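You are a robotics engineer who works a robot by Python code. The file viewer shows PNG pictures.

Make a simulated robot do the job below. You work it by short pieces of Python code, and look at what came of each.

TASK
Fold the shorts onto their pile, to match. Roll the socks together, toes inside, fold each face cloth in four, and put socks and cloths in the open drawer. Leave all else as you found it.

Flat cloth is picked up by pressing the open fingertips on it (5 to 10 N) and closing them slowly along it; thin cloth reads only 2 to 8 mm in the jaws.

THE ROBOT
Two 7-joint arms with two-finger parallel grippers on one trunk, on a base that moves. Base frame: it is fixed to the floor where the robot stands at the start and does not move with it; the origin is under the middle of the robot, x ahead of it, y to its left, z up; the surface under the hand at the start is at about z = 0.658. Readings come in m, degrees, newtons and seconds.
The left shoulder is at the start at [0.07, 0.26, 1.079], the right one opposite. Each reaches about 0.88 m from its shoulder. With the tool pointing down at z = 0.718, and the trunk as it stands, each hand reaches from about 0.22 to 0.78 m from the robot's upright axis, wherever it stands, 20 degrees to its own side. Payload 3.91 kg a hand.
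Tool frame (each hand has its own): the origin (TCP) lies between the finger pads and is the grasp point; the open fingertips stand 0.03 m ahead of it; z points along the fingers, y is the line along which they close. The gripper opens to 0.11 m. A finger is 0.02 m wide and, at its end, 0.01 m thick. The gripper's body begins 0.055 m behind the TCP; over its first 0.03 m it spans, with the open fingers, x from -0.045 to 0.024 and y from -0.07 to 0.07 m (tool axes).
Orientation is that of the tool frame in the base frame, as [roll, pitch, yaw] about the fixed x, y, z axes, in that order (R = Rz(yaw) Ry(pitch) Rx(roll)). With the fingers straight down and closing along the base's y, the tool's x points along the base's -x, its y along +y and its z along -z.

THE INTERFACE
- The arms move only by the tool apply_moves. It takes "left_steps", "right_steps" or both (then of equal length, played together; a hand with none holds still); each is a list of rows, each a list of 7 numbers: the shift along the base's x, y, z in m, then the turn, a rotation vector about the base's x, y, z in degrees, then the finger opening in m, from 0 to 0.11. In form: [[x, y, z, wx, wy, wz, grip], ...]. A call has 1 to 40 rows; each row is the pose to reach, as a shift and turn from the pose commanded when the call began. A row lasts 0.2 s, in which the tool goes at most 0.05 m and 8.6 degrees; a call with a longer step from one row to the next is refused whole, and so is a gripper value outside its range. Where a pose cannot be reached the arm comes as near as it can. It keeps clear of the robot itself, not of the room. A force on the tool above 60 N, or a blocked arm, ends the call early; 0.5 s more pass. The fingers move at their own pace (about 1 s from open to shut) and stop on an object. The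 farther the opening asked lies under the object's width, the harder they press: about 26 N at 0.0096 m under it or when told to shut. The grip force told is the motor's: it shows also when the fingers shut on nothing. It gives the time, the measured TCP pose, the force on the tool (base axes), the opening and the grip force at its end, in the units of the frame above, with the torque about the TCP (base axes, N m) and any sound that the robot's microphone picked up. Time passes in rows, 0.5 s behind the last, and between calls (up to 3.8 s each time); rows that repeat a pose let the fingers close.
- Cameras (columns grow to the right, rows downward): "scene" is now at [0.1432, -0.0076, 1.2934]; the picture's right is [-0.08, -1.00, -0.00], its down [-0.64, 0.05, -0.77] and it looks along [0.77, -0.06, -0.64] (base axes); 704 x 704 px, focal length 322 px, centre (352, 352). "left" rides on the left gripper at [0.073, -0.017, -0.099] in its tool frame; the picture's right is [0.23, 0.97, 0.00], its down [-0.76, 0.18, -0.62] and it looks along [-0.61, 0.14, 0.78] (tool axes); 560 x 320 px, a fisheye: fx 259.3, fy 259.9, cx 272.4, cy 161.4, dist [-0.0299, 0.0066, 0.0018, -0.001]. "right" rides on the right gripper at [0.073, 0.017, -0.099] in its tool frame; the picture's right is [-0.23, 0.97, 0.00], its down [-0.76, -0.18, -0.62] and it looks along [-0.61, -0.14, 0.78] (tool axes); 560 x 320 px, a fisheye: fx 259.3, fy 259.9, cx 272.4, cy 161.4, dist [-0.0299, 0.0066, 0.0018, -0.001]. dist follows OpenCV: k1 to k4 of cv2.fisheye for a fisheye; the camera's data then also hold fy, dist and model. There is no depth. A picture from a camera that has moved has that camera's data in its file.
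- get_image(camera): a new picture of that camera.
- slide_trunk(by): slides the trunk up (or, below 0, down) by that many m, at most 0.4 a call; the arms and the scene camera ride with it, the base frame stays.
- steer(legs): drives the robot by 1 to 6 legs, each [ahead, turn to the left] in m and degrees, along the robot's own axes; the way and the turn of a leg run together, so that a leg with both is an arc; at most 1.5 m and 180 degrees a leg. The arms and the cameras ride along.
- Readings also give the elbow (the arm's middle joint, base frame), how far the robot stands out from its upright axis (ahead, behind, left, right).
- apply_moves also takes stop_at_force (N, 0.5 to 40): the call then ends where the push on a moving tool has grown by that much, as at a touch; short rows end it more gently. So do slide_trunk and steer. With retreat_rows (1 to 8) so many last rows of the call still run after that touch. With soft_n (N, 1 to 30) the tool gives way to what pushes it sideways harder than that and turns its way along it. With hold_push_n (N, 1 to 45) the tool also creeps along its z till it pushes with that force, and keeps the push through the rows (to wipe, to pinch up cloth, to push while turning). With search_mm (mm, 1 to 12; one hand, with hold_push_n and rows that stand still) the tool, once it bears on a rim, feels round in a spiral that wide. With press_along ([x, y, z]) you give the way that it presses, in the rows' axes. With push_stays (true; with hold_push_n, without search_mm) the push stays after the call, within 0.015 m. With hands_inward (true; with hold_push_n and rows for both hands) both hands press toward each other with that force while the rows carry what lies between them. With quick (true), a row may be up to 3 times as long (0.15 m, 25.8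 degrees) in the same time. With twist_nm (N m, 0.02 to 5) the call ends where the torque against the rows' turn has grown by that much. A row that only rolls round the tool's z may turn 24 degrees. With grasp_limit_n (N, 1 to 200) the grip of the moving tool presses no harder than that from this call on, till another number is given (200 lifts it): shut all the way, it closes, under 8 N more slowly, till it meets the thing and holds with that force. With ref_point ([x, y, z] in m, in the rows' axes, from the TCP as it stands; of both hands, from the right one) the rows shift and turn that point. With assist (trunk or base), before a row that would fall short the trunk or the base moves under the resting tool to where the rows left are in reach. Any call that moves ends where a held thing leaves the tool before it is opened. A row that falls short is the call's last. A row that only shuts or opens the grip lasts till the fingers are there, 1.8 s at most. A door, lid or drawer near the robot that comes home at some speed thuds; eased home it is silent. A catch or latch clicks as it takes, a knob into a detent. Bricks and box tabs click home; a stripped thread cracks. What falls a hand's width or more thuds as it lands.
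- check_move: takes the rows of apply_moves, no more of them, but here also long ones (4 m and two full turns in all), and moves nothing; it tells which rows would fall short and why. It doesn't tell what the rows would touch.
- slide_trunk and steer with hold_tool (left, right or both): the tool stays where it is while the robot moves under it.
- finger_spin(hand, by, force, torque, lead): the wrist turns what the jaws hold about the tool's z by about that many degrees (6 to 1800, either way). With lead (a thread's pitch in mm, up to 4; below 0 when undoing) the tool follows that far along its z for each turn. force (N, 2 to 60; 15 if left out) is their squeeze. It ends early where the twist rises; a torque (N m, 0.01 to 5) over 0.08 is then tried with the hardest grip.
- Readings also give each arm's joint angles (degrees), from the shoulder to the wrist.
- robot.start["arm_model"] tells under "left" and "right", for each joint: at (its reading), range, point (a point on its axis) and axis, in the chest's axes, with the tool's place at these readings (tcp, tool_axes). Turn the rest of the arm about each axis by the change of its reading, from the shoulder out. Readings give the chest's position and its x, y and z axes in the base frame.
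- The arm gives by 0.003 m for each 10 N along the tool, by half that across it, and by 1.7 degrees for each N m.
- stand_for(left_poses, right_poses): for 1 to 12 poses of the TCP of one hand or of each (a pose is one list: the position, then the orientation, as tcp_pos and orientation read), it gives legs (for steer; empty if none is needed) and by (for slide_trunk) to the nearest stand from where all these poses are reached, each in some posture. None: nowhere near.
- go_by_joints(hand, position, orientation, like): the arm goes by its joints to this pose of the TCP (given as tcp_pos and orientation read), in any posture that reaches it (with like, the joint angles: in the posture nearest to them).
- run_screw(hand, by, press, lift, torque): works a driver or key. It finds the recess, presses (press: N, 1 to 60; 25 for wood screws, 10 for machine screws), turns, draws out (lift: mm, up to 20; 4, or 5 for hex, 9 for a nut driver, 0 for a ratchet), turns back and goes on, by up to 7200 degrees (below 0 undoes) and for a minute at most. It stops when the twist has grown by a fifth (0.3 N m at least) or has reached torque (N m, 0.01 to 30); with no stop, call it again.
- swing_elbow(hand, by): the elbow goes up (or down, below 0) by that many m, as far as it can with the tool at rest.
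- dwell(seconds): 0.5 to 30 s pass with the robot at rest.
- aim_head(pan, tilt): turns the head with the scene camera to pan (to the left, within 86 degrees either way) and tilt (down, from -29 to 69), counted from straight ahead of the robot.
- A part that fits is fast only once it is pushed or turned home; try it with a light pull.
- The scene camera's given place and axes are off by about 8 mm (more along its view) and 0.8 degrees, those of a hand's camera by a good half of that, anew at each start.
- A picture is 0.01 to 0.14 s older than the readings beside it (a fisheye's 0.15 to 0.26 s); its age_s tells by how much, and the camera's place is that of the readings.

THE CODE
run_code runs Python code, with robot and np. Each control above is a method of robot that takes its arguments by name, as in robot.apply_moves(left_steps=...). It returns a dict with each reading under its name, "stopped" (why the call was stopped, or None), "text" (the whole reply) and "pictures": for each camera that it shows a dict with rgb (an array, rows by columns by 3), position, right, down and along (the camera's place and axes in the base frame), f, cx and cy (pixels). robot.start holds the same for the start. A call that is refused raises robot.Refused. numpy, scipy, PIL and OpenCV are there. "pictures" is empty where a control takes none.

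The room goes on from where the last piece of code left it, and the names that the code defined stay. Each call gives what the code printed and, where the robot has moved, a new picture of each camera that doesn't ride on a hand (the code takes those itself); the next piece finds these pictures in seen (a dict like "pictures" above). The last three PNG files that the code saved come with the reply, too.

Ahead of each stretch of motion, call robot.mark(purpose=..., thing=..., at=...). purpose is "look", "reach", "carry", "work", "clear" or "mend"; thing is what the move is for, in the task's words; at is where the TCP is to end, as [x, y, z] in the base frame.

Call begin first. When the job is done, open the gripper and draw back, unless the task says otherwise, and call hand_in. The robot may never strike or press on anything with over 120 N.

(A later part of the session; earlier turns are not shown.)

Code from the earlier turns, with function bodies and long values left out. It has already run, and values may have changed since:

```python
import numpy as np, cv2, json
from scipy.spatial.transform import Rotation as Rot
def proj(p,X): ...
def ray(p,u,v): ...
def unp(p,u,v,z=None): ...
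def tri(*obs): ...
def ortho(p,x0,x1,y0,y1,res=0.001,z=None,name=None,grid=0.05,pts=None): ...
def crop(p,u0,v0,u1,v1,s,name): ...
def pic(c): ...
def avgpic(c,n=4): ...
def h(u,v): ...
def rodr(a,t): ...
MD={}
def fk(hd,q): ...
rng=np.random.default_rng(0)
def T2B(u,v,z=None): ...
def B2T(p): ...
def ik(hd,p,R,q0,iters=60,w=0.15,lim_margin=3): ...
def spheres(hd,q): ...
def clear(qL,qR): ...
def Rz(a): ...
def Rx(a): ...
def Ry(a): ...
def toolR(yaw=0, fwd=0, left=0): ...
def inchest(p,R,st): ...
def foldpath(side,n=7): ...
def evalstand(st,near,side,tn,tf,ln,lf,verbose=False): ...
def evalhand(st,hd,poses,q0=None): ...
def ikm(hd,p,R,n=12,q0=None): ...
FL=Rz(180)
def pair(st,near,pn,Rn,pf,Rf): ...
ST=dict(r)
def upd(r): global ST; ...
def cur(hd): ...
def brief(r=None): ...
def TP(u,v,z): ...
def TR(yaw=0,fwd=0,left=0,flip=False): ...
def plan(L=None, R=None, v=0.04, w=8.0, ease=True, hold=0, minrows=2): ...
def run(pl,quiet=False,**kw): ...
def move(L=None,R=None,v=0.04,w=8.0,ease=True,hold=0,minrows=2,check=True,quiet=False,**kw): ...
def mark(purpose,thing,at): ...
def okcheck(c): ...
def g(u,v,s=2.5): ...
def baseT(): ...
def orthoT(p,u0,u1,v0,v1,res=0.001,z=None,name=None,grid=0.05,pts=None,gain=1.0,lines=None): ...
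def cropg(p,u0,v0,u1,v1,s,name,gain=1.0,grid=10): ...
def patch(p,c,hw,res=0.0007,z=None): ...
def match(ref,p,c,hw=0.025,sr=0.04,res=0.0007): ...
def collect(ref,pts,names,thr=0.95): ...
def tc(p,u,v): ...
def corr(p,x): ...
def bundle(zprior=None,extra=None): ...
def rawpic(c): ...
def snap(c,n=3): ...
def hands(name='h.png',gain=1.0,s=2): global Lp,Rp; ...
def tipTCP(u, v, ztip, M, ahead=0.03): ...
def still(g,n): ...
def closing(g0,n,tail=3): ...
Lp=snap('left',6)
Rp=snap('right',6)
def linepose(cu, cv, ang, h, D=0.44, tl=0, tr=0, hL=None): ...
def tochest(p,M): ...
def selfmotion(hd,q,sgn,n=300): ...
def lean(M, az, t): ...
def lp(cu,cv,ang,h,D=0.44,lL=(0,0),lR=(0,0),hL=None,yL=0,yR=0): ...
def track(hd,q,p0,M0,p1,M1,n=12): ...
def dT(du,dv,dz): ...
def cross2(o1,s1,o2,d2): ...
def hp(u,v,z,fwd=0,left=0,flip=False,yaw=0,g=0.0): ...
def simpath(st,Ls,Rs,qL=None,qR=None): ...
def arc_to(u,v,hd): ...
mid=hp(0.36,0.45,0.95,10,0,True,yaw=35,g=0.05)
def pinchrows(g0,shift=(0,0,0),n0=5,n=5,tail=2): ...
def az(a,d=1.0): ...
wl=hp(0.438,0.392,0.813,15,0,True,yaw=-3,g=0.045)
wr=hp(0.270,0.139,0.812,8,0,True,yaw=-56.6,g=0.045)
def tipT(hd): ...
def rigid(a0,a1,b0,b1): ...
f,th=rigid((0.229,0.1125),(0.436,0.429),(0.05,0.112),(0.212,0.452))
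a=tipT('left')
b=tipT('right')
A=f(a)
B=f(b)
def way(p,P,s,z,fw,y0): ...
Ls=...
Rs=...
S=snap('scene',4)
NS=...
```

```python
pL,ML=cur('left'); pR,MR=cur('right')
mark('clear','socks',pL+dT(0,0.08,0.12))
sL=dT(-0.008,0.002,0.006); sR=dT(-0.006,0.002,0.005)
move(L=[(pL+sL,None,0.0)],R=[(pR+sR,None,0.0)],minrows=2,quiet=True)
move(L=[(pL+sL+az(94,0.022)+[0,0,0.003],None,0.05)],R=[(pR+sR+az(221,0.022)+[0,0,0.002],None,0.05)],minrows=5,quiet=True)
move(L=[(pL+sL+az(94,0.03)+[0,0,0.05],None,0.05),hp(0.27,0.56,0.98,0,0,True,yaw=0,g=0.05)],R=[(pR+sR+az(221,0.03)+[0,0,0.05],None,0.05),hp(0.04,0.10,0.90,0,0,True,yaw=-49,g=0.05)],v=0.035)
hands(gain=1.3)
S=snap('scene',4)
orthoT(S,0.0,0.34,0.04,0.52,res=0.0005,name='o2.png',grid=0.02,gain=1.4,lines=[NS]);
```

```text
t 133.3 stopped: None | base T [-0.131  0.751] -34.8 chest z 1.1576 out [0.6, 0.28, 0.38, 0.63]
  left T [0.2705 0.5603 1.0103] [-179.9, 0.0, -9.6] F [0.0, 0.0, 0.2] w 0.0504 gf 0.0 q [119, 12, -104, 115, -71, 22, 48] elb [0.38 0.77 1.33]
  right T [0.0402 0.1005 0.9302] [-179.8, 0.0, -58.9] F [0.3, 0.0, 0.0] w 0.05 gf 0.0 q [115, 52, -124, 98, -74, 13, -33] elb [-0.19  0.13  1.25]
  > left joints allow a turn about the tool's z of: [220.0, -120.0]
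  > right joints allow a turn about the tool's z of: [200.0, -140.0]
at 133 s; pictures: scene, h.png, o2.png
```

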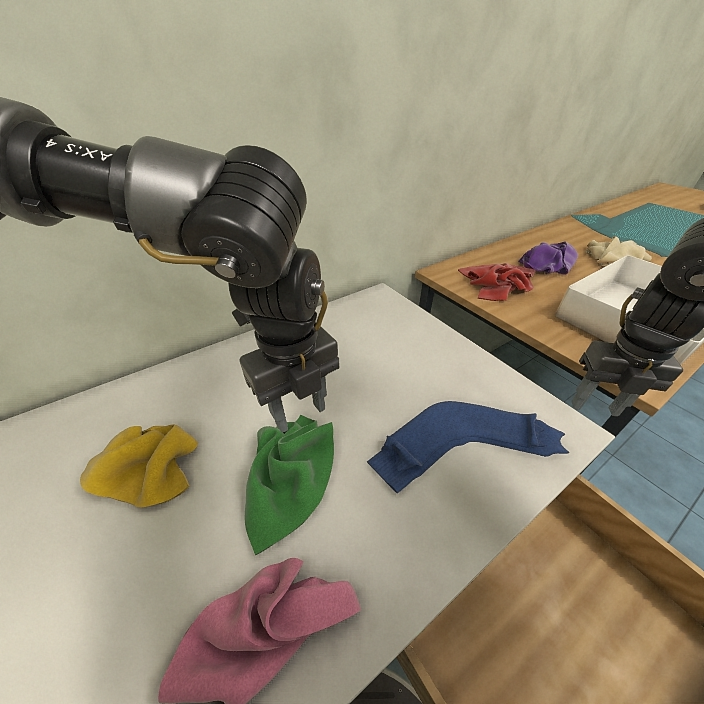

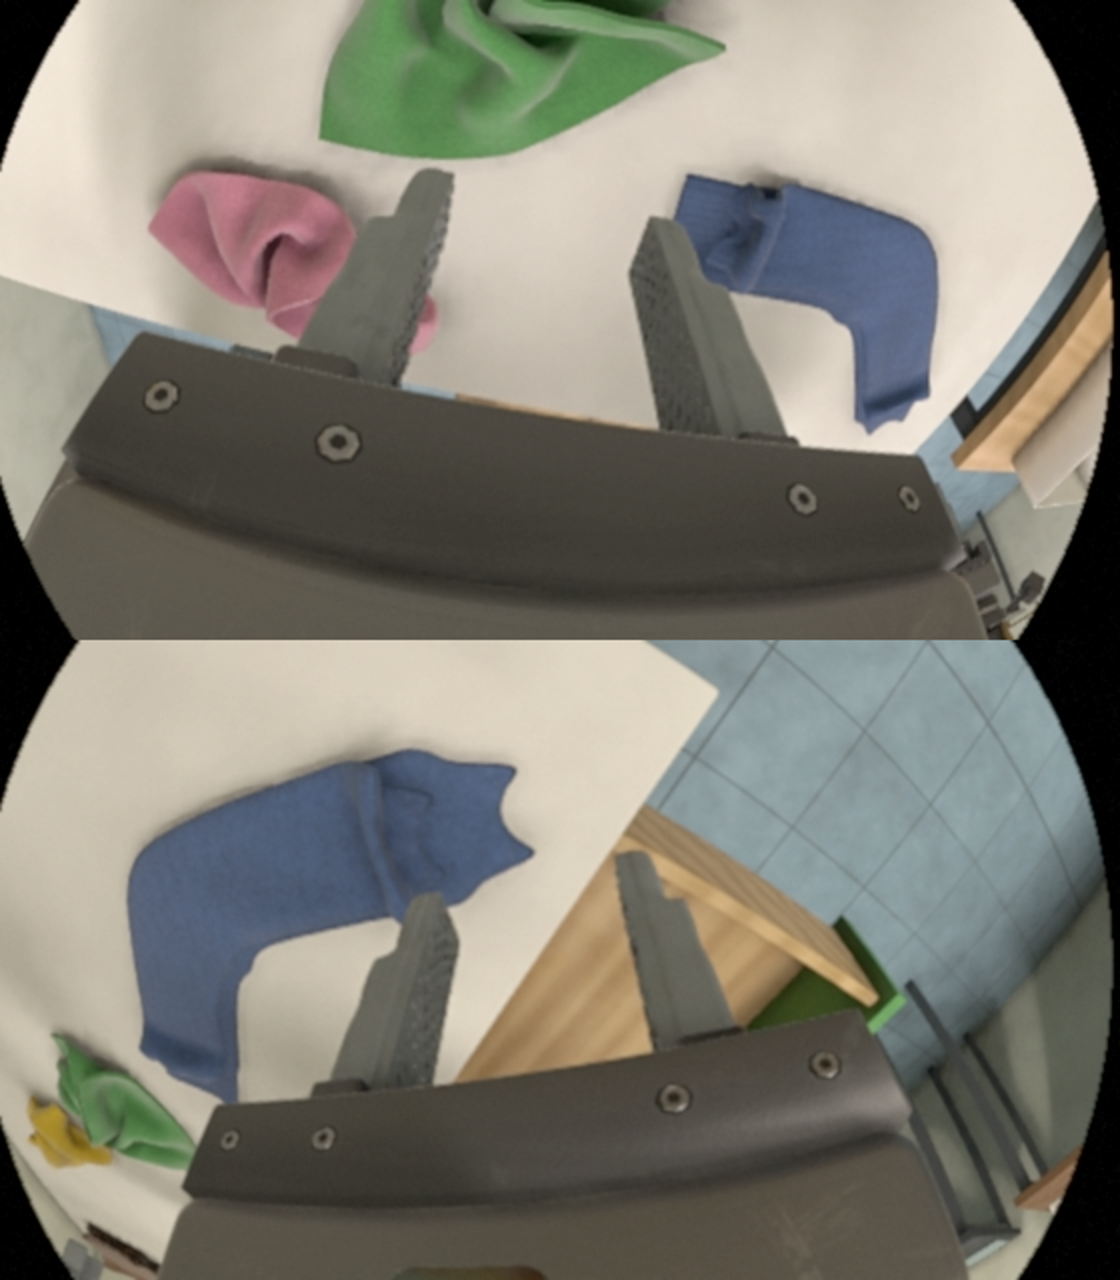

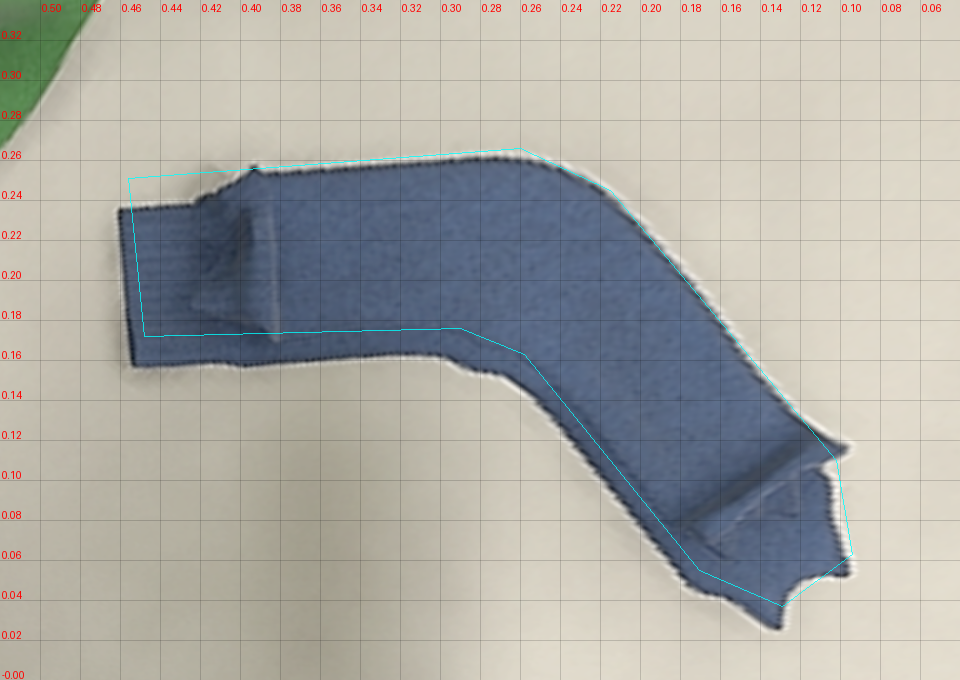

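```python
def hor(u,v,z,azm,roll,pitch=0,g=0.0):
    # level tool pointing to table azimuth azm; roll 0 = camera on top, + = clockwise seen from behind; (u,v,z) is the fingertip
    M=TR(azm,90-pitch,0,True)@Rz(roll); return (tipTCP(u,v,z,M),M,g)
qL=np.array(ST['left_joint angles']); qR=np.array(ST['right_joint angles'])
for hdg in(-62,-68):
    st=(-0.131,0.751,hdg,1.158); print(hdg)
    Ls=[hp(0.072,0.14,0.805,20,0,True,yaw=-49),hp(0.15,0.21,1.025,28,0,True,yaw=-38),hp(0.15,0.21,1.025,28,0,True,yaw=-38),hp(0.2,0.41,0.805,0,0,True,yaw=2),hp(0.3,0.43,0.97,0,-20,True,yaw=-38),hp(0.24,0.33,0.97,0,-20,True,yaw=-38),hp(0.16,0.22,1.08,0,0,True,yaw=-38),hp(0.18,0.19,0.97,0,0,True,yaw=-38)]
    Rs=[hor(0.0,0.15,1.0,-45,30,40),hor(0.08,0.265,1.0,-38,120),hor(0.168,0.196,1.0,-38,180),hor(0.168,0.196,0.96,-38,180),hor(0.168,0.196,0.96,-38,90),hor(0.168,0.196,0.96,-38,-20),hor(0.168,0.196,0.98,-38,-140),hor(0.168,0.196,0.98,-38,-140)]
    simpath(st,Ls,Rs,qL.copy(),qR.copy())
```

```text
-62
 l [69, -20, -53, 37, -74, -63, -45] e0.006/4 d0.624 elb[0.15 0.45 1.05] r [113, 36, -110, 127, -57, -37, 8] e0.000/0 d0.364 elb[-0.36  0.21  1.27] [-0.019  0.145]
 l [49, -20, -19, 95, -30, -112, -109] e0.032/21 d0.510 elb[0.14 0.49 0.95] r [78, 19, -96, 135, -81, -106, 110] e0.000/0 d0.328 elb[-0.24  0.21  1.08] [0.062 0.108]
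 l [49, -20, -19, 95, -30, -112, -109] e0.032/21 d0.510 elb[0.14 0.49 0.95] r [82, 9, -93, 113, -81, -95, 169] e0.015/12 d0.419 elb[-0.18  0.22  1.11] [-0.006  0.108]
 l [10, -3, -18, 124, 0, -112, -98] e0.028/22 d0.385 elb[0.15 0.71 0.79] r [78, 8, -96, 110, -81, -98, 169] e0.019/15 d0.431 elb[-0.17  0.23  1.08] [ 0.048 -0.016]
 l [53, 44, -75, 141, 81, -112, -144] e0.048/36 d0.305 elb[0.46 0.72 0.99] r [102, -13, -144, 105, -81, -93, 139] e0.001/1 d0.446 elb[-0.07  0.3   1.21] [0.162 0.155]
 l [28, -20, 2, 123, 5, -112, -156] e0.038/30 d0.385 elb[0.11 0.58 0.86] r [102, -13, -144, 106, -81, -93, 28] e0.000/0 d0.446 elb[-0.07  0.3   1.21] [0.082 0.032]
 l [58, -20, -17, 86, 0, -112, -129] e0.064/34 d0.548 elb[0.16 0.47 1.  ] r [105, -14, -144, 108, -81, -91, -90] e0.000/0 d0.437 elb[-0.07  0.3   1.23] [0.02  0.133]
 l [84, -20, -18, 16, 43, -112, -169] e0.075/10 d0.671 elb[0.18 0.43 1.15] r [105, -14, -144, 108, -81, -91, -90] e0.000/0 d0.437 elb[-0.07  0.3   1.23] [0.069 0.164]
-68
 l [94, -20, -124, 50, -65, 5, 4] e0.000/0 d0.615 elb[0.12 0.4  1.16] r [110, 30, -108, 121, -53, -35, 2] e0.000/0 d0.392 elb[-0.37  0.23  1.27] [-0.07  0.16]
 l [121, -5, -113, 84, -81, 8, 24] e0.000/0 d0.518 elb[0.2  0.46 1.34] r [28, 15, -65, 130, 43, -49, -59] e0.000/0 d0.353 elb[-0.34  0.39  0.84] [0.066 0.092]
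 l [121, -5, -113, 84, -81, 8, 24] e0.000/0 d0.518 elb[0.2  0.46 1.34] r [36, 7, -57, 108, 23, -43, 18] e0.000/0 d0.455 elb[-0.28  0.36  0.86] [0.    0.093]
 l [96, 26, -112, 118, -70, -4, 71] e0.000/0 d0.402 elb[0.4  0.51 1.18] r [33, 8, -58, 105, 24, -37, 18] e0.000/0 d0.471 elb[-0.29  0.38  0.85] [0.043 0.085]
 l [116, 58, -105, 127, -67, 11, 13] e0.000/0 d0.362 elb[0.5  0.71 1.25] r [48, 14, -81, 104, 39, -41, -59] e0.000/0 d0.471 elb[-0.3   0.31  0.91] [0.203 0.145]
 l [112, 40, -104, 113, -63, 10, 17] e0.000/0 d0.422 elb[0.45 0.6  1.27] r [67, 14, -109, 102, 55, -49, -153] e0.000/0 d0.471 elb[-0.28  0.25  1.  ] [0.097 0.187]
 l [124, -4, -121, 59, -81, 46, -3] e0.000/0 d0.581 elb[0.21 0.47 1.36] r [108, -20, -144, 104, -62, -87, -107] e0.005/4 d0.461 elb[-0.08  0.33  1.24] [0.078 0.138]
 l [112, -4, -123, 56, -73, 38, -2] e0.000/0 d0.596 elb[0.22 0.44 1.28] r [108, -20, -144, 104, -62, -87, -107] e0.005/4 d0.461 elb[-0.08  0.33  1.24] [0.005 0.153]
at 133 s; pictures: none, as the robot has not moved
```

```python
def manifold(hd,pc,Rc,n=14):
    sols=[]
    for i in range(n):
        m=MD[hd]; q,e,ea=ik(hd,pc,Rc,rng.uniform(m['rng'][:,0],m['rng'][:,1]),iters=80)
        if e+0.002*ea<0.001 and not any(np.abs(q[:6]-s[:6]).max()<15 for s in sols): sols.append(q)
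    return sorted(sols,key=lambda q:-q[2])
for tip,azr in(((0.627,0.07),30),((0.66,-0.05),30),((0.68,-0.1),20),((0.62,-0.05),45)):
    M=toolR(azr,90,0)@FL; pc=np.array([tip[0],tip[1],0.98-1.158])-M[:,2]*0.03
    print(tip,azr)
    for q in manifold('right',pc,M,30): print('   ',q.round().astype(int).tolist(),fk('right',q)[2][3].round(2))
```

```text
(0.627, 0.07) 30
    [27, 1, -46, 107, 15, -39, -169] [ 0.26 -0.25 -0.33]
    [41, 11, -68, 106, 31, -42, -156] [ 0.33 -0.3  -0.28]
    [76, 12, -119, 104, 59, -55, -126] [ 0.43 -0.31 -0.1 ]
    [92, 2, -143, 102, 70, -64, -109] [ 0.45 -0.25 -0.01]
(0.66, -0.05) 30
    [35, 24, -49, 110, 7, -34, -143] [ 0.29 -0.39 -0.28]
    [47, 31, -69, 110, 20, -35, -135] [ 0.33 -0.43 -0.22]
    [60, 33, -89, 109, 32, -38, -127] [ 0.36 -0.44 -0.17]
(0.68, -0.1) 20
    [20, 0, -12, 110, -11, -38, -169] [ 0.23 -0.25 -0.35]
    [26, 15, -32, 110, 6, -38, -158] [ 0.25 -0.34 -0.32]
    [44, 31, -66, 109, 28, -40, -142] [ 0.31 -0.43 -0.24]
    [66, 34, -100, 108, 46, -45, -128] [ 0.37 -0.45 -0.14]
    [80, 30, -123, 107, 58, -50, -120] [ 0.4  -0.43 -0.07]
    [91, 23, -143, 106, 69, -56, -111] [ 0.43 -0.39 -0.02]
(0.62, -0.05) 45
    [27, 21, -26, 112, -27, -22, -137] [ 0.25 -0.39 -0.31]
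    [34, 31, -43, 113, -12, -21, -131] [ 0.28 -0.44 -0.27]
    [65, 41, -94, 112, 24, -22, -118] [ 0.35 -0.48 -0.13]
    [87, 34, -131, 111, 48, -26, -108] [ 0.4  -0.45 -0.04]
at 133 s; pictures: none, as the robot has not moved
```

```python
wl=hp(0.068,0.138,0.85,12,0,True,yaw=-49,g=0.055)
mark('reach','socks',wl[0])
r=upd(robot.steer(legs=[[0,-37]]))
move(L=[wl],v=0.04)
hands(gain=1.5)
orthoT(Lp,-0.01,0.2,0.04,0.28,res=0.00025,name='o.png',grid=0.02,gain=1.7,z=0.806);
```

```text
t 138.0 stopped: None | base T [-0.134  0.746] -71.7 chest z 1.158 out [0.7, 0.28, 0.33, 0.63]
  left T [0.0642 0.143  0.8791] [179.9, -12.0, -59.0] F [-0.1, -0.1, 0.2] w 0.0536 gf 0.1 q [101, -14, -125, 55, -65, 18, 5] elb [0.14 0.39 1.21]
  right T [-0.3846  0.1283  0.9303] [-179.8, -0.4, -96.4] F [0.4, 0.1, -0.1] w 0.05 gf 0.1 q [115, 53, -123, 99, -74, 12, -32] elb [-0.55  0.29  1.25]
  > left joints allow a turn about the tool's z of: [190.0, -180.0]
at 138 s; pictures: scene, h.png, o.png
```

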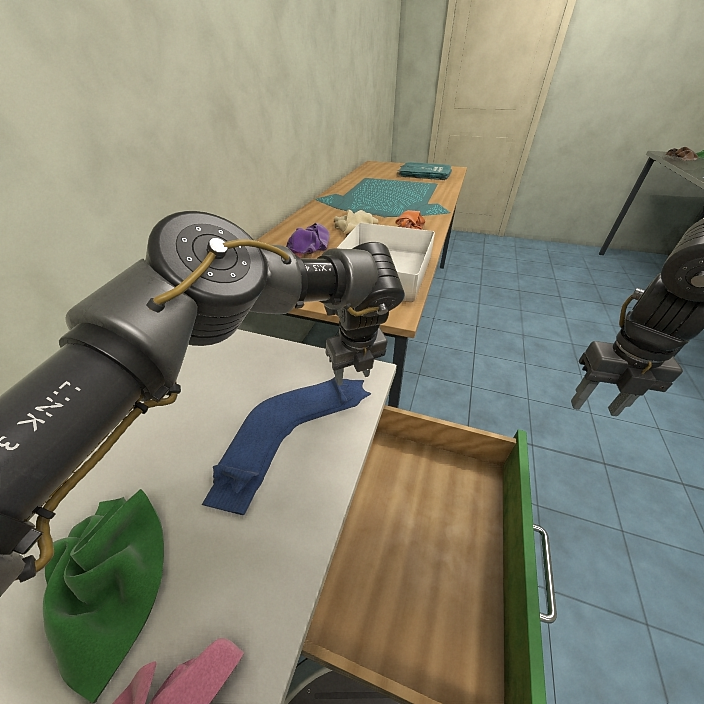

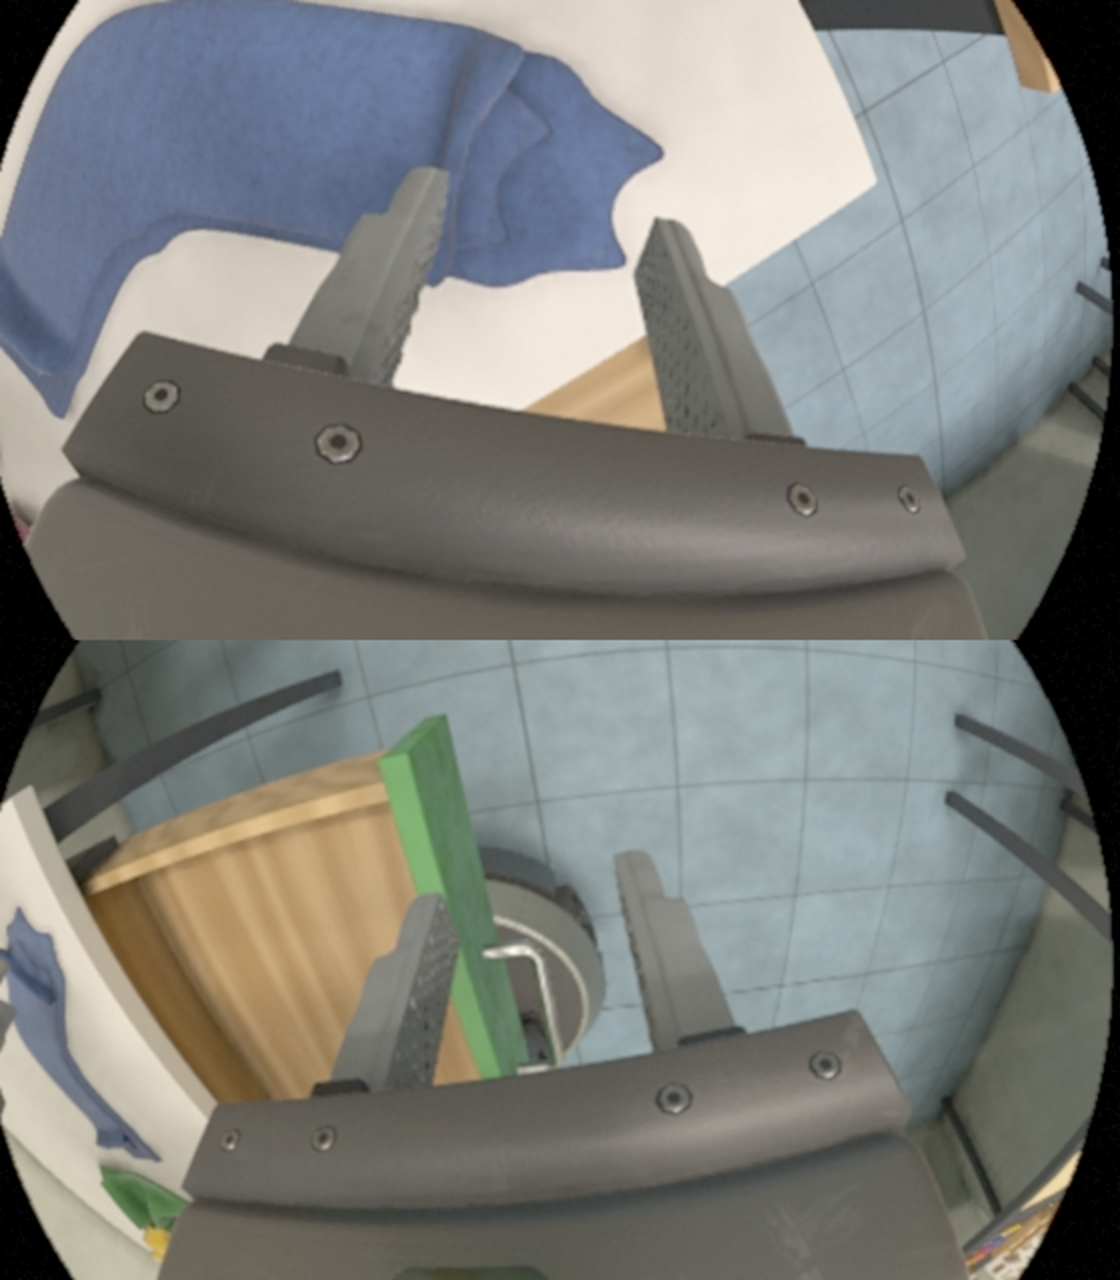

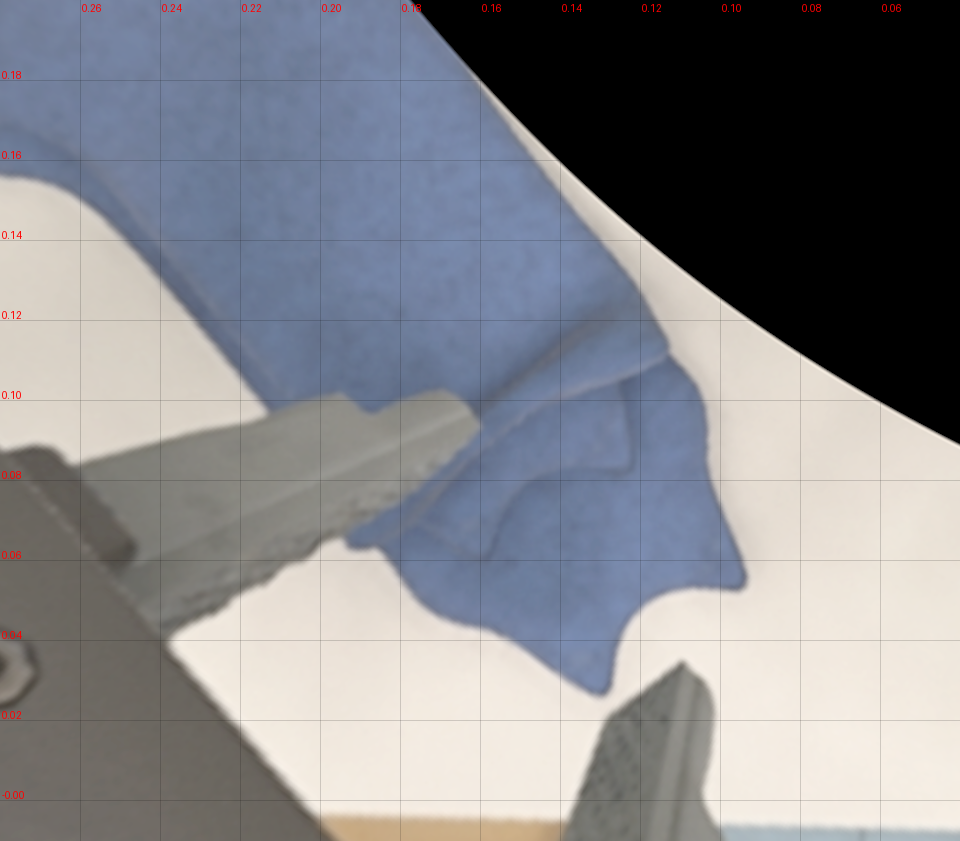

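```python
wl=hp(0.083,0.142,0.816,12,0,True,yaw=-49,g=0.055)
mark('reach','socks',wl[0]-[0,0,0.01])
move(L=[wl],v=0.025,quiet=True)
run(dict(left_steps=pinchrows(0.055,az(41,0.015))),hold_push_n=8)
Ls=[hp(0.097,0.155,0.88,12,0,True,yaw=-48),hp(0.125,0.185,0.98,11,0,True,yaw=-43),hp(0.135,0.195,1.04,10,0,True,yaw=-40)]
mark('work','socks',Ls[-1][0])
move(L=Ls,v=0.03)
hands(gain=1.5)
S=snap('scene',4); cropg(S,180,240,440,520,4,'c1.png',gain=1.3,grid=20)
```

```text
t 141.7 stopped: None | base T [-0.134  0.746] -71.7 chest z 1.16 out [0.7, 0.28, 0.32, 0.63]
  left T [0.0912 0.1539 0.835 ] [-180.0, -12.3, -59.0] F [-1.8, -0.6, 7.3] w 0.0066 gf 9.8 q [95, -9, -122, 57, -64, 10, 3] elb [0.17 0.39 1.18]
  right T [-0.3848  0.1286  0.9304] [-179.8, -0.4, -96.4] F [0.1, 0.1, -0.3] w 0.05 gf 0.0 q [115, 53, -124, 99, -74, 12, -32] elb [-0.55  0.29  1.25]
  > left joints allow a turn about the tool's z of: [190.0, -180.0]
t 144.0 stopped: None | base T [-0.134  0.746] -71.7 chest z 1.1574 out [0.67, 0.28, 0.33, 0.63]
  left T [0.1323 0.1993 1.0665] [-179.9, -9.7, -49.7] F [-0.3, 0.0, -0.1] w 0.0066 gf 9.4 q [124, -1, -121, 74, -72, 32, 13] elb [0.21 0.45 1.36]
  right T [-0.3843  0.1281  0.9302] [-179.8, -0.4, -96.4] F [0.3, -0.3, -0.3] w 0.05 gf 0.0 q [115, 53, -123, 99, -74, 13, -32] elb [-0.55  0.29  1.25]
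  > left joints allow a turn about the tool's z of: [200.0, -160.0]
at 145 s; pictures: scene, h.png, c1.png
```

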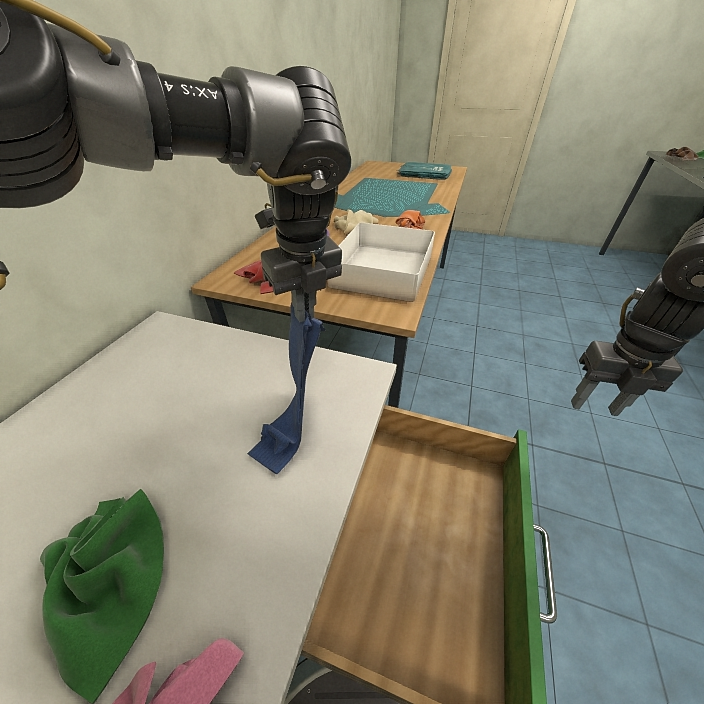

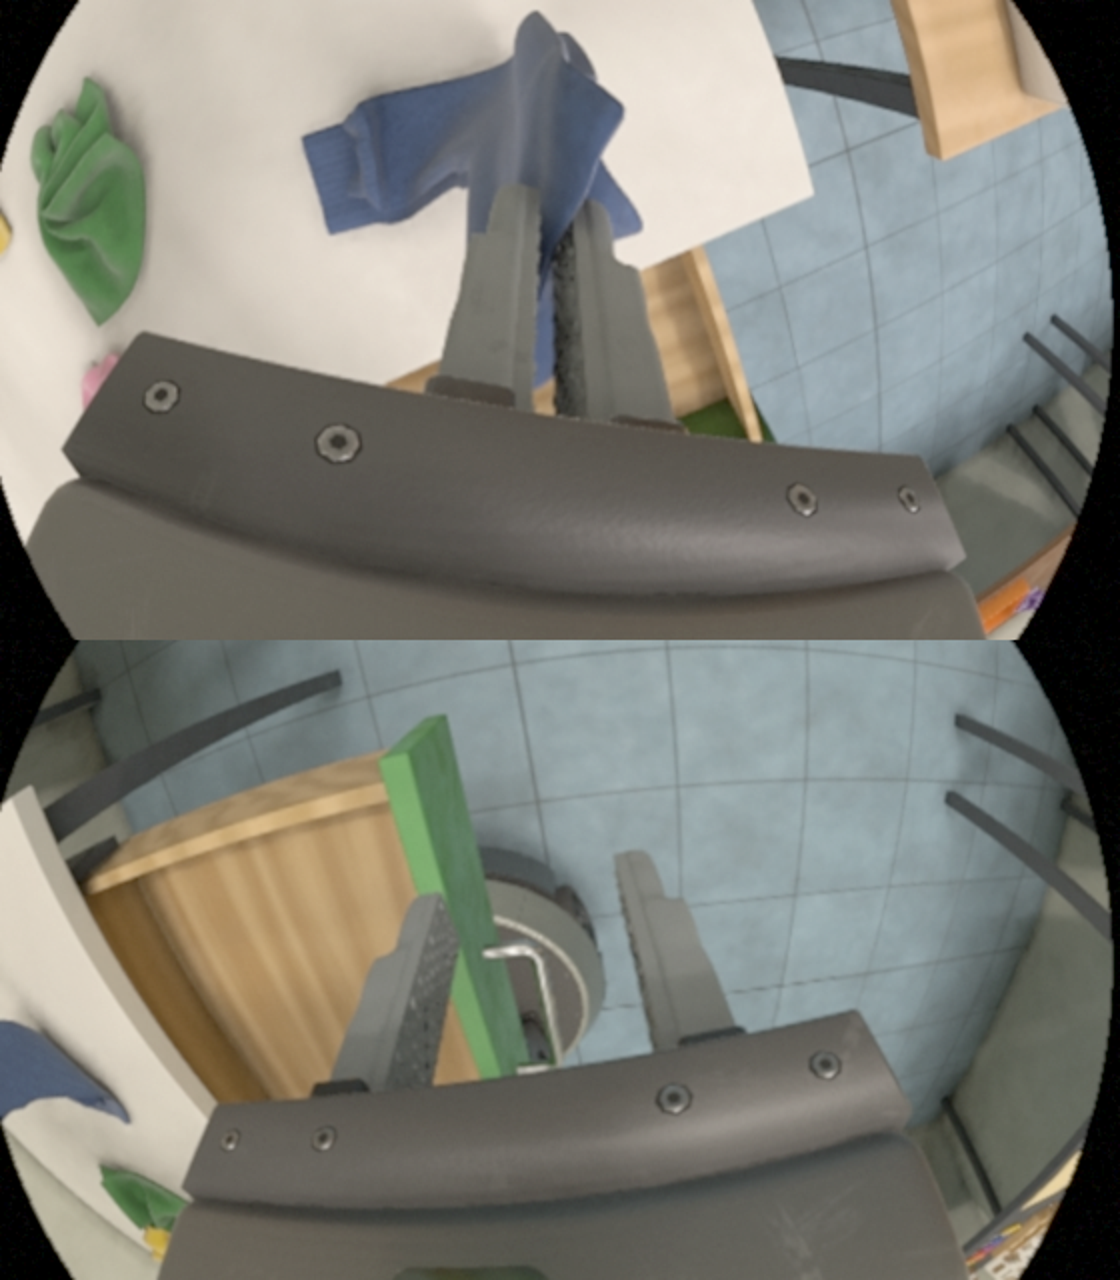

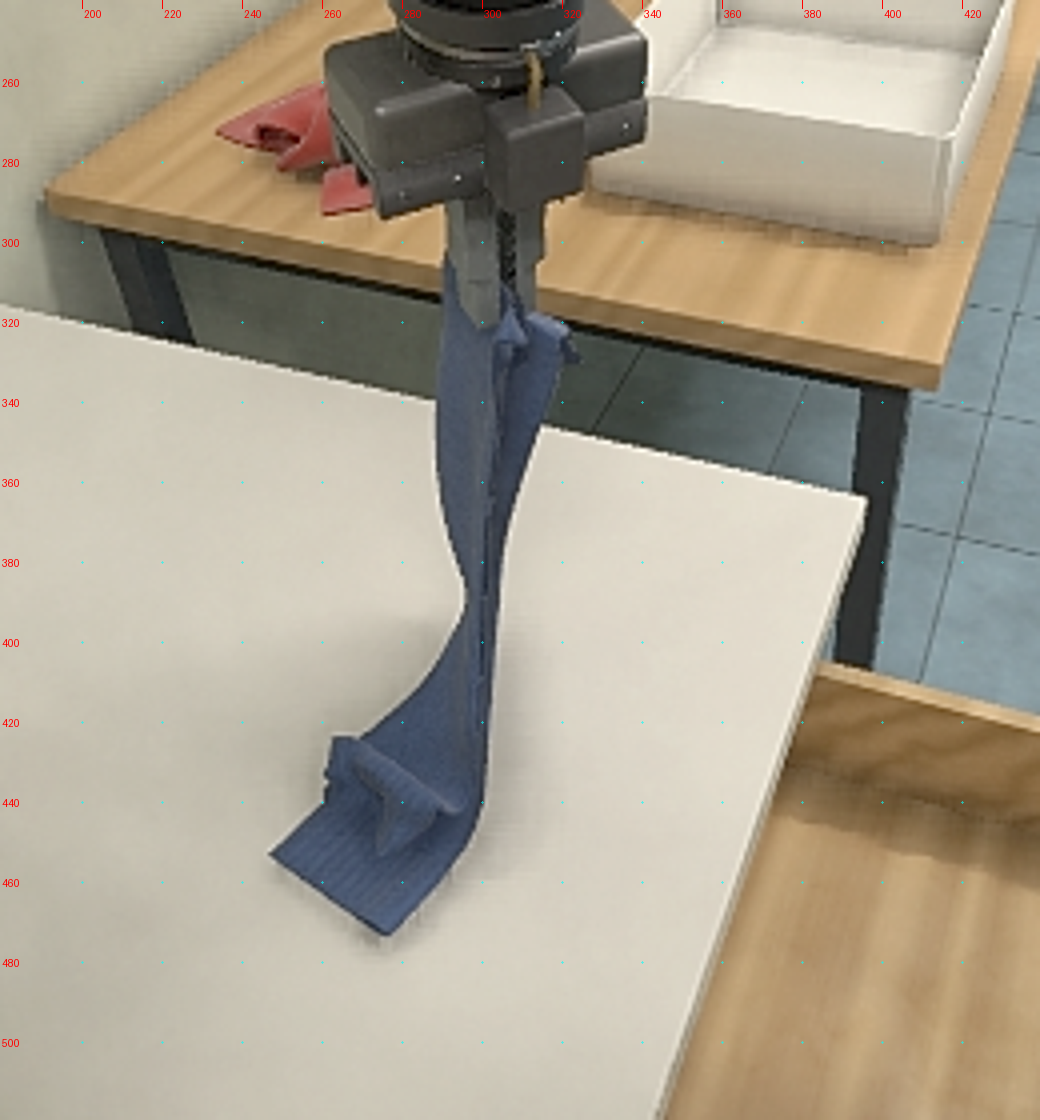

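```python
AZ=-40
qs=np.array([41,11,-68,106,31,-42,165.])
for roll in(-30,-40,-45):
    q=qs.copy()
    for w in(hor(0.154,0.179,1.007,AZ,roll),hor(0.081,0.24,1.007,AZ,roll),hor(-0.02,0.15,1.007,AZ,roll),hor(0.08,0.09,0.94,AZ,roll)):
        pc,Rc=tochest(w[0],w[1]); q,e,ea=ik('right',pc,Rc,q,iters=100); 
        print(roll,q.round(),round(e,4),B2T(np.array(ST['chest position'])+np.array(ST['chest axes']).T@fk('right',q)[2][3]).round(2),np.round(clear(np.array(ST['left_joint angles']),q),3))
w=hor(-0.02,0.15,1.007,AZ,-45); pc,Rc=tochest(w[0],w[1]); qW,e,ea=ik('right',pc,Rc,qs,iters=100)
q0=np.array(ST['right_joint angles'])
for s in np.linspace(0,1,8):
    t,Rr,pts,_=fk('right',q0+(qW-q0)*s); Wd=lambda x:B2T(np.array(ST['chest position'])+np.array(ST['chest axes']).T@x).round(2)
    print(Wd(t),Wd(pts[5]),Wd(pts[3]))
```

```text
-30 [ 37.   4. -56. 105.  20. -43. 169.] 0.0 [-0.28  0.37  0.86] [0.011 0.089]
-30 [ 28.  10. -58. 125.  30. -49. 156.] 0.0 [-0.33  0.41  0.83] [0.065 0.075]
-30 [ 17. -20.  18. 122. -60. -44. 169.] 0.0029 [-0.2   0.51  0.82] [ 0.131 -0.02 ]
-30 [ 20. -20.   6.  95. -34. -32. 146.] 0.0001 [-0.19  0.49  0.83] [ 0.093 -0.003]
-40 [ 45.   9. -67. 105.  27. -45. 167.] 0.0 [-0.3   0.33  0.9 ] [0.011 0.125]
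-40 [ 36.  14. -70. 124.  41. -50. 150.] 0.0001 [-0.35  0.36  0.86] [0.065 0.114]
-40 [ 17.  -6.   4. 123. -49. -42. 169.] 0.0001 [-0.28  0.48  0.81] [ 0.13  -0.002]
-40 [ 20. -18.   3.  96. -32. -31. 138.] 0.0001 [-0.2   0.49  0.83] [ 0.091 -0.002]
-45 [ 45.   9. -68. 105.  28. -45. 163.] 0.0 [-0.3   0.33  0.9 ] [0.011 0.128]
-45 [ 37.  14. -71. 124.  43. -50. 145.] 0.0001 [-0.35  0.36  0.87] [0.065 0.117]
-45 [ 19.  11. -15. 124. -27. -41. 169.] 0.0001 [-0.37  0.44  0.81] [0.13  0.074]
-45 [ 23.  -2. -18.  96. -16. -27. 148.] 0.0 [-0.28  0.44  0.82] [0.091 0.031]
[-0.38  0.13  0.93] [-0.39  0.13  1.12] [-0.55  0.29  1.25]
[-0.26  0.13  0.9 ] [-0.29  0.15  1.09] [-0.51  0.26  1.2 ]
[-0.13  0.17  0.89] [-0.21  0.18  1.06] [-0.47  0.24  1.14]
[-0.03  0.22  0.9 ] [-0.15  0.23  1.04] [-0.44  0.24  1.07]
[0.04 0.26 0.95] [-0.12  0.26  1.04] [-0.41  0.26  1.  ]
[0.07 0.26 1.  ] [-0.12  0.28  1.04] [-0.39  0.3   0.93]
[0.04 0.22 1.03] [-0.14  0.29  1.03] [-0.38  0.36  0.86]
[-0.04  0.17  1.01] [-0.19  0.29  1.01] [-0.37  0.44  0.81]
at 145 s; pictures: none, as the robot has not moved
```

```python
def ikq3(hd,pc,Rc,q,q3):
    q,e,ea=ik(hd,pc,Rc,q,iters=150,lim_margin=-400)
    for _ in range(200):
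        if abs(q[2]-q3)<1.5: break
        t,R_,pts,axs=fk(hd,q); nv=np.linalg.svd(np.vstack([np.cross(axs,t-pts).T,axs.T]))[2][-1]
        q,e,ea=ik(hd,pc,Rc,q+2*nv*np.sign(nv[2])*np.sign(q3-q[2]),iters=20,lim_margin=-400)
    return q,e
for dz in(0.0,0.08):
  for q3 in(-70,-90):
    print(dz,q3)
    for w in(hor(0.0,0.17,1.007,AZ,-45),hor(0.081,0.24,1.007,AZ,-45),hor(0.154,0.179,1.007,AZ,-45),hor(0.06,0.09,0.95,AZ,-45)):
        pc,Rc=tochest(w[0]-[0,0,dz],w[1]); q,e=ikq3('right',pc,Rc,qs.copy(),q3)
        print('  ',q.round(),round(e,4),(Wd(fk('right',q)[2][3])+[0,0,dz]).round(2))
```

```text
0.0 -70
   [ 44.  35. -70. 125.  25. -44. 174.] 0.0 [-0.46  0.32  0.93]
   [ 37.  14. -71. 124.  42. -50. 145.] 0.0001 [-0.35  0.36  0.86]
   [ 46.  10. -70. 105.  28. -45. 164.] 0.0001 [-0.3   0.32  0.9 ]
   [ 47.  26. -69. 100.  19. -29. 181.] 0.0 [-0.41  0.31  0.92]
0.0 -90
   [ 58.  37. -90. 125.  39. -45. 177.] 0.0002 [-0.46  0.28  0.99]
   [ 50.  17. -89. 124.  58. -52. 148.] 0.0 [-0.35  0.3   0.92]
   [ 61.  13. -89. 104.  39. -49. 177.] 0.0001 [-0.31  0.27  0.97]
   [ 59.  28. -89.  99.  30. -31. 190.] 0.0002 [-0.41  0.27  0.98]
0.08 -70
   [ 34.  33. -69. 117.  28. -31. 168.] 0.0 [-0.47  0.36  0.97]
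   [ 29.  16. -71. 116.  39. -36. 148.] 0.0001 [-0.37  0.4   0.92]
   [ 39.   9. -71.  97.  30. -33. 162.] 0.0001 [-0.31  0.36  0.95]
   [ 40.  23. -69.  90.  23. -17. 177.] 0.0001 [-0.4   0.34  0.97]
0.08 -90
   [ 47.  35. -89. 116.  42. -33. 173.] 0.0002 [-0.46  0.31  1.02]
   [ 42.  19. -90. 115.  54. -39. 154.] 0.0001 [-0.37  0.34  0.96]
   [ 51.  12. -89.  96.  42. -37. 173.] 0.0001 [-0.31  0.31  1.  ]
   [ 51.  25. -89.  89.  34. -21. 187.] 0.0003 [-0.4   0.3   1.01]
at 145 s; pictures: none, as the robot has not moved
```

```python
w=hor(0.01,0.20,1.007,AZ,-48,g=0.075)
mark('reach','socks',w[0])
r=upd(robot.slide_trunk(by=0.07,hold_tool='left'))
pc,Rc=tochest(w[0],w[1]); qW,e=ikq3('right',pc,Rc,qs.copy(),-72); print(qW.round(),e)
q0=np.array(ST['right_joint angles']); mind=9
for s in np.linspace(0,1,12):
    t,Rr,pts,_=fk('right',q0+(qW-q0)*s); X=Wd(t+Rr[:,2]*0.03); mind=min(mind,np.hypot(X[0]-0.11,X[1]-0.22)); print(X,Wd(pts[3]),np.round(clear(np.array(ST['left_joint angles']),q0+(qW-q0)*s),2))
print(mind)
```

```text
[ 33.  30. -71. 121.  34. -35. 158.] 6.52968123153487e-06
[-0.38  0.13  0.97] [-0.55  0.29  1.32] [0.35 0.16]
[-0.31  0.12  0.94] [-0.54  0.27  1.29] [0.31 0.16]
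[-0.24  0.13  0.91] [-0.52  0.26  1.26] [0.27 0.16]
[-0.16  0.15  0.9 ] [-0.51  0.25  1.23] [0.23 0.16]
[-0.1   0.17  0.9 ] [-0.5   0.25  1.2 ] [0.2  0.16]
[-0.04  0.2   0.91] [-0.49  0.25  1.16] [0.17 0.16]
[0.01 0.22 0.93] [-0.48  0.26  1.12] [0.15 0.16]
[0.04 0.23 0.95] [-0.47  0.27  1.08] [0.11 0.16]
[0.06 0.24 0.98] [-0.46  0.28  1.05] [0.09 0.16]
[0.06 0.23 1.  ] [-0.46  0.31  1.01] [0.08 0.16]
[0.04 0.22 1.01] [-0.46  0.33  0.98] [0.09 0.16]
[0.01 0.2  1.01] [-0.45  0.36  0.95] [0.11 0.14]
0.050990195135927854
at 146 s; pictures: scene
```

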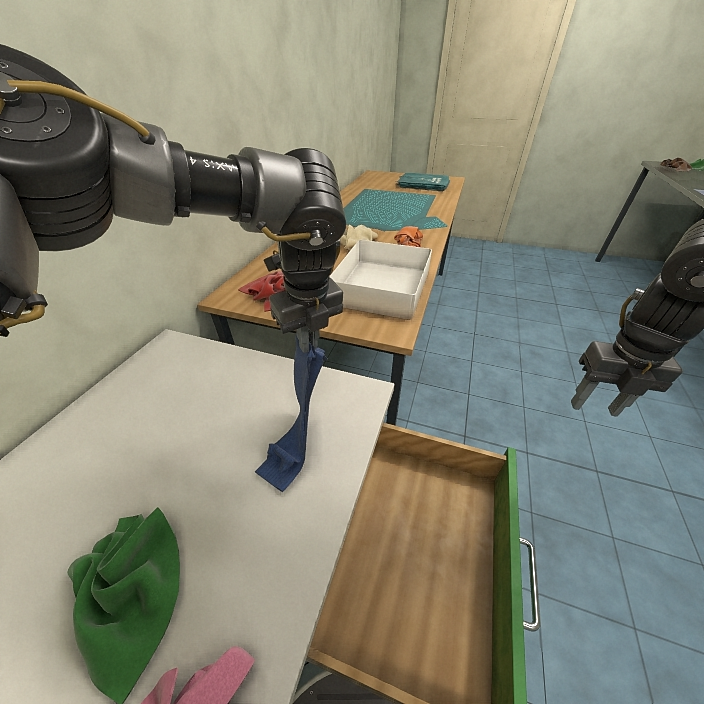

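```python
w=hor(-0.03,0.175,1.007,AZ,-50,g=0.075)
pc,Rc=tochest(w[0],w[1]); qW,e=ikq3('right',pc,Rc,qs.copy(),-72); print(qW.round(),e)
mark('reach','socks',w[0])
r=upd(robot.go_by_joints(hand='right',position=w[0].tolist(),orientation=Rot.from_matrix(w[1]).as_euler('xyz',degrees=True).tolist(),like=qW.tolist())); brief()
w1=hor(0.07,0.25,1.005,AZ,-44,g=0.08); w2=hor(0.154,0.179,1.005,AZ,-42,g=0.08)
print(robot.check_move(**plan(R=[w1,w2]))['text'])
```

```text
[ 35.  38. -71. 121.  30. -32. 165.] 9.936955684670768e-05
Traceback (most recent call last):
  File "code63", line 5, in <module>
    r=upd(robot.go_by_joints(hand='right',position=w[0].tolist(),orientation=Rot.from_matrix(w[1]).as_euler('xyz',degrees=True).tolist(),like=qW.tolist())); brief()
          ~~~~~~~~~~~~~~~~~~^^^^^^^^^^^^^^^^^^^^^^^^^^^^^^^^^^^^^^^^^^^^^^^^^^^^^^^^^^^^^^^^^^^^^^^^^^^^^^^^^^^^^^^^^^^^^^^^^^^^^^^^^^^^^^^^^^^^^^^^^^^^^^
Refused: it found no way there; nothing moved
at 146 s; pictures: scene
```

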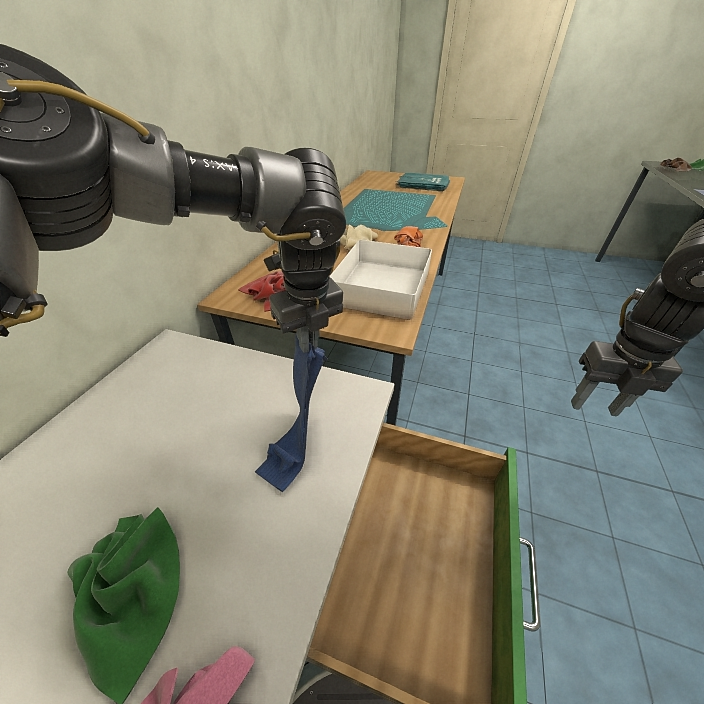

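```python
q0=np.array(ST['right_joint angles']); A_=np.array(ST['chest axes']); c_=np.array(ST['chest position'])
ws=[]
for s in(0.15,0.3,0.45):
    t,Rr,pts,_=fk('right',q0+(qW-q0)*s); p=c_+A_.T@t; p[2]=1.0-0.05*s; ws.append((p,A_.T@Rr,0.08))
move(R=ws,v=0.045)
r=upd(robot.go_by_joints(hand='right',position=w[0].tolist(),orientation=Rot.from_matrix(w[1]).as_euler('xyz',degrees=True).tolist(),like=qW.tolist())); brief()
w1=hor(0.07,0.25,1.005,AZ,-44,g=0.08); w2=hor(0.154,0.179,1.005,AZ,-42,g=0.08)
print(robot.check_move(**plan(R=[w1,w2]))['text'])
hands(gain=1.5)
```

```text
t 150.3 stopped: None | base T [-0.134  0.746] -71.7 chest z 1.2282 out [0.67, 0.28, 0.33, 0.59]
  left T [0.1323 0.1987 1.0658] [-179.9, -9.7, -49.8] F [0.0, -0.2, -0.1] w 0.0066 gf 9.1 q [117, 0, -122, 78, -68, 24, 18] elb [0.22 0.43 1.39]
  right T [-0.093   0.1849  0.9786] [-157.3, 43.0, -166.6] F [0.4, 0.0, 0.2] w 0.0788 gf 0.2 q [85, 47, -97, 113, -33, -6, 63] elb [-0.51  0.26  1.2 ]
  > right joints allow a turn about the tool's z of: [110.0, -240.0]
Traceback (most recent call last):
  File "code64", line 7, in <module>
    r=upd(robot.go_by_joints(hand='right',position=w[0].tolist(),orientation=Rot.from_matrix(w[1]).as_euler('xyz',degrees=True).tolist(),like=qW.tolist())); brief()
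          ~~~~~~~~~~~~~~~~~~^^^^^^^^^^^^^^^^^^^^^^^^^^^^^^^^^^^^^^^^^^^^^^^^^^^^^^^^^^^^^^^^^^^^^^^^^^^^^^^^^^^^^^^^^^^^^^^^^^^^^^^^^^^^^^^^^^^^^^^^^^^^^^
Refused: it found no way there; nothing moved
at 150 s; pictures: scene
```

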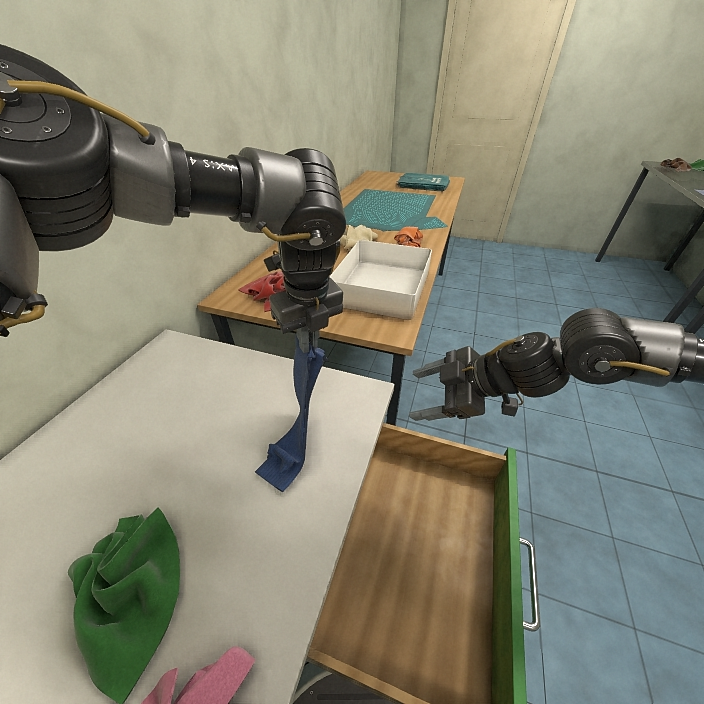

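```python
q0=np.array(ST['right_joint angles'])
w1=hor(0.06,0.255,1.005,AZ,-46,g=0.08)
ws=[]
for s in(0.35,0.7):
    t,Rr,pts,_=fk('right',q0+(qW-q0)*s); p=c_+A_.T@t; p[2]=0.98+0.025*s; p+=dT(-0.04,0.02,0); ws.append((p,A_.T@Rr,0.08)); print(B2T(p+(A_.T@Rr)[:,2]*0.03))
ws.append(w1)
mark('reach','socks',w1[0])
move(R=ws,v=0.04)
w2=hor(0.154,0.179,1.005,AZ,-42,g=0.08)
print(robot.check_move(**plan(R=[w2]))['text'])
hands(gain=1.5)
S=snap('scene',4); cropg(S,220,280,480,520,4,'c1.png',gain=1.3,grid=20)
```

```text
[-0.0339217   0.23090312  0.97818054]
[-0.02400207  0.22316613  0.99515953]
t 155.4 stopped: None | base T [-0.134  0.746] -71.7 chest z 1.2274 out [0.67, 0.28, 0.33, 0.42]
  left T [0.1323 0.1987 1.0658] [-179.9, -9.7, -49.8] F [0.1, -0.1, 0.1] w 0.0066 gf 9.9 q [117, 0, -122, 78, -68, 24, 18] elb [0.22 0.43 1.39]
  right T [0.037  0.2743 1.0044] [89.9, -43.8, 40.1] F [0.3, 0.0, 0.3] w 0.0788 gf 0.0 q [29, 19, -75, 122, 44, -38, 144] elb [-0.39  0.39  0.91]
  > right joints allow a turn about the tool's z of: [30.0, -320.0]
every row is in reach
at 155 s; pictures: scene, h.png, c1.png
```

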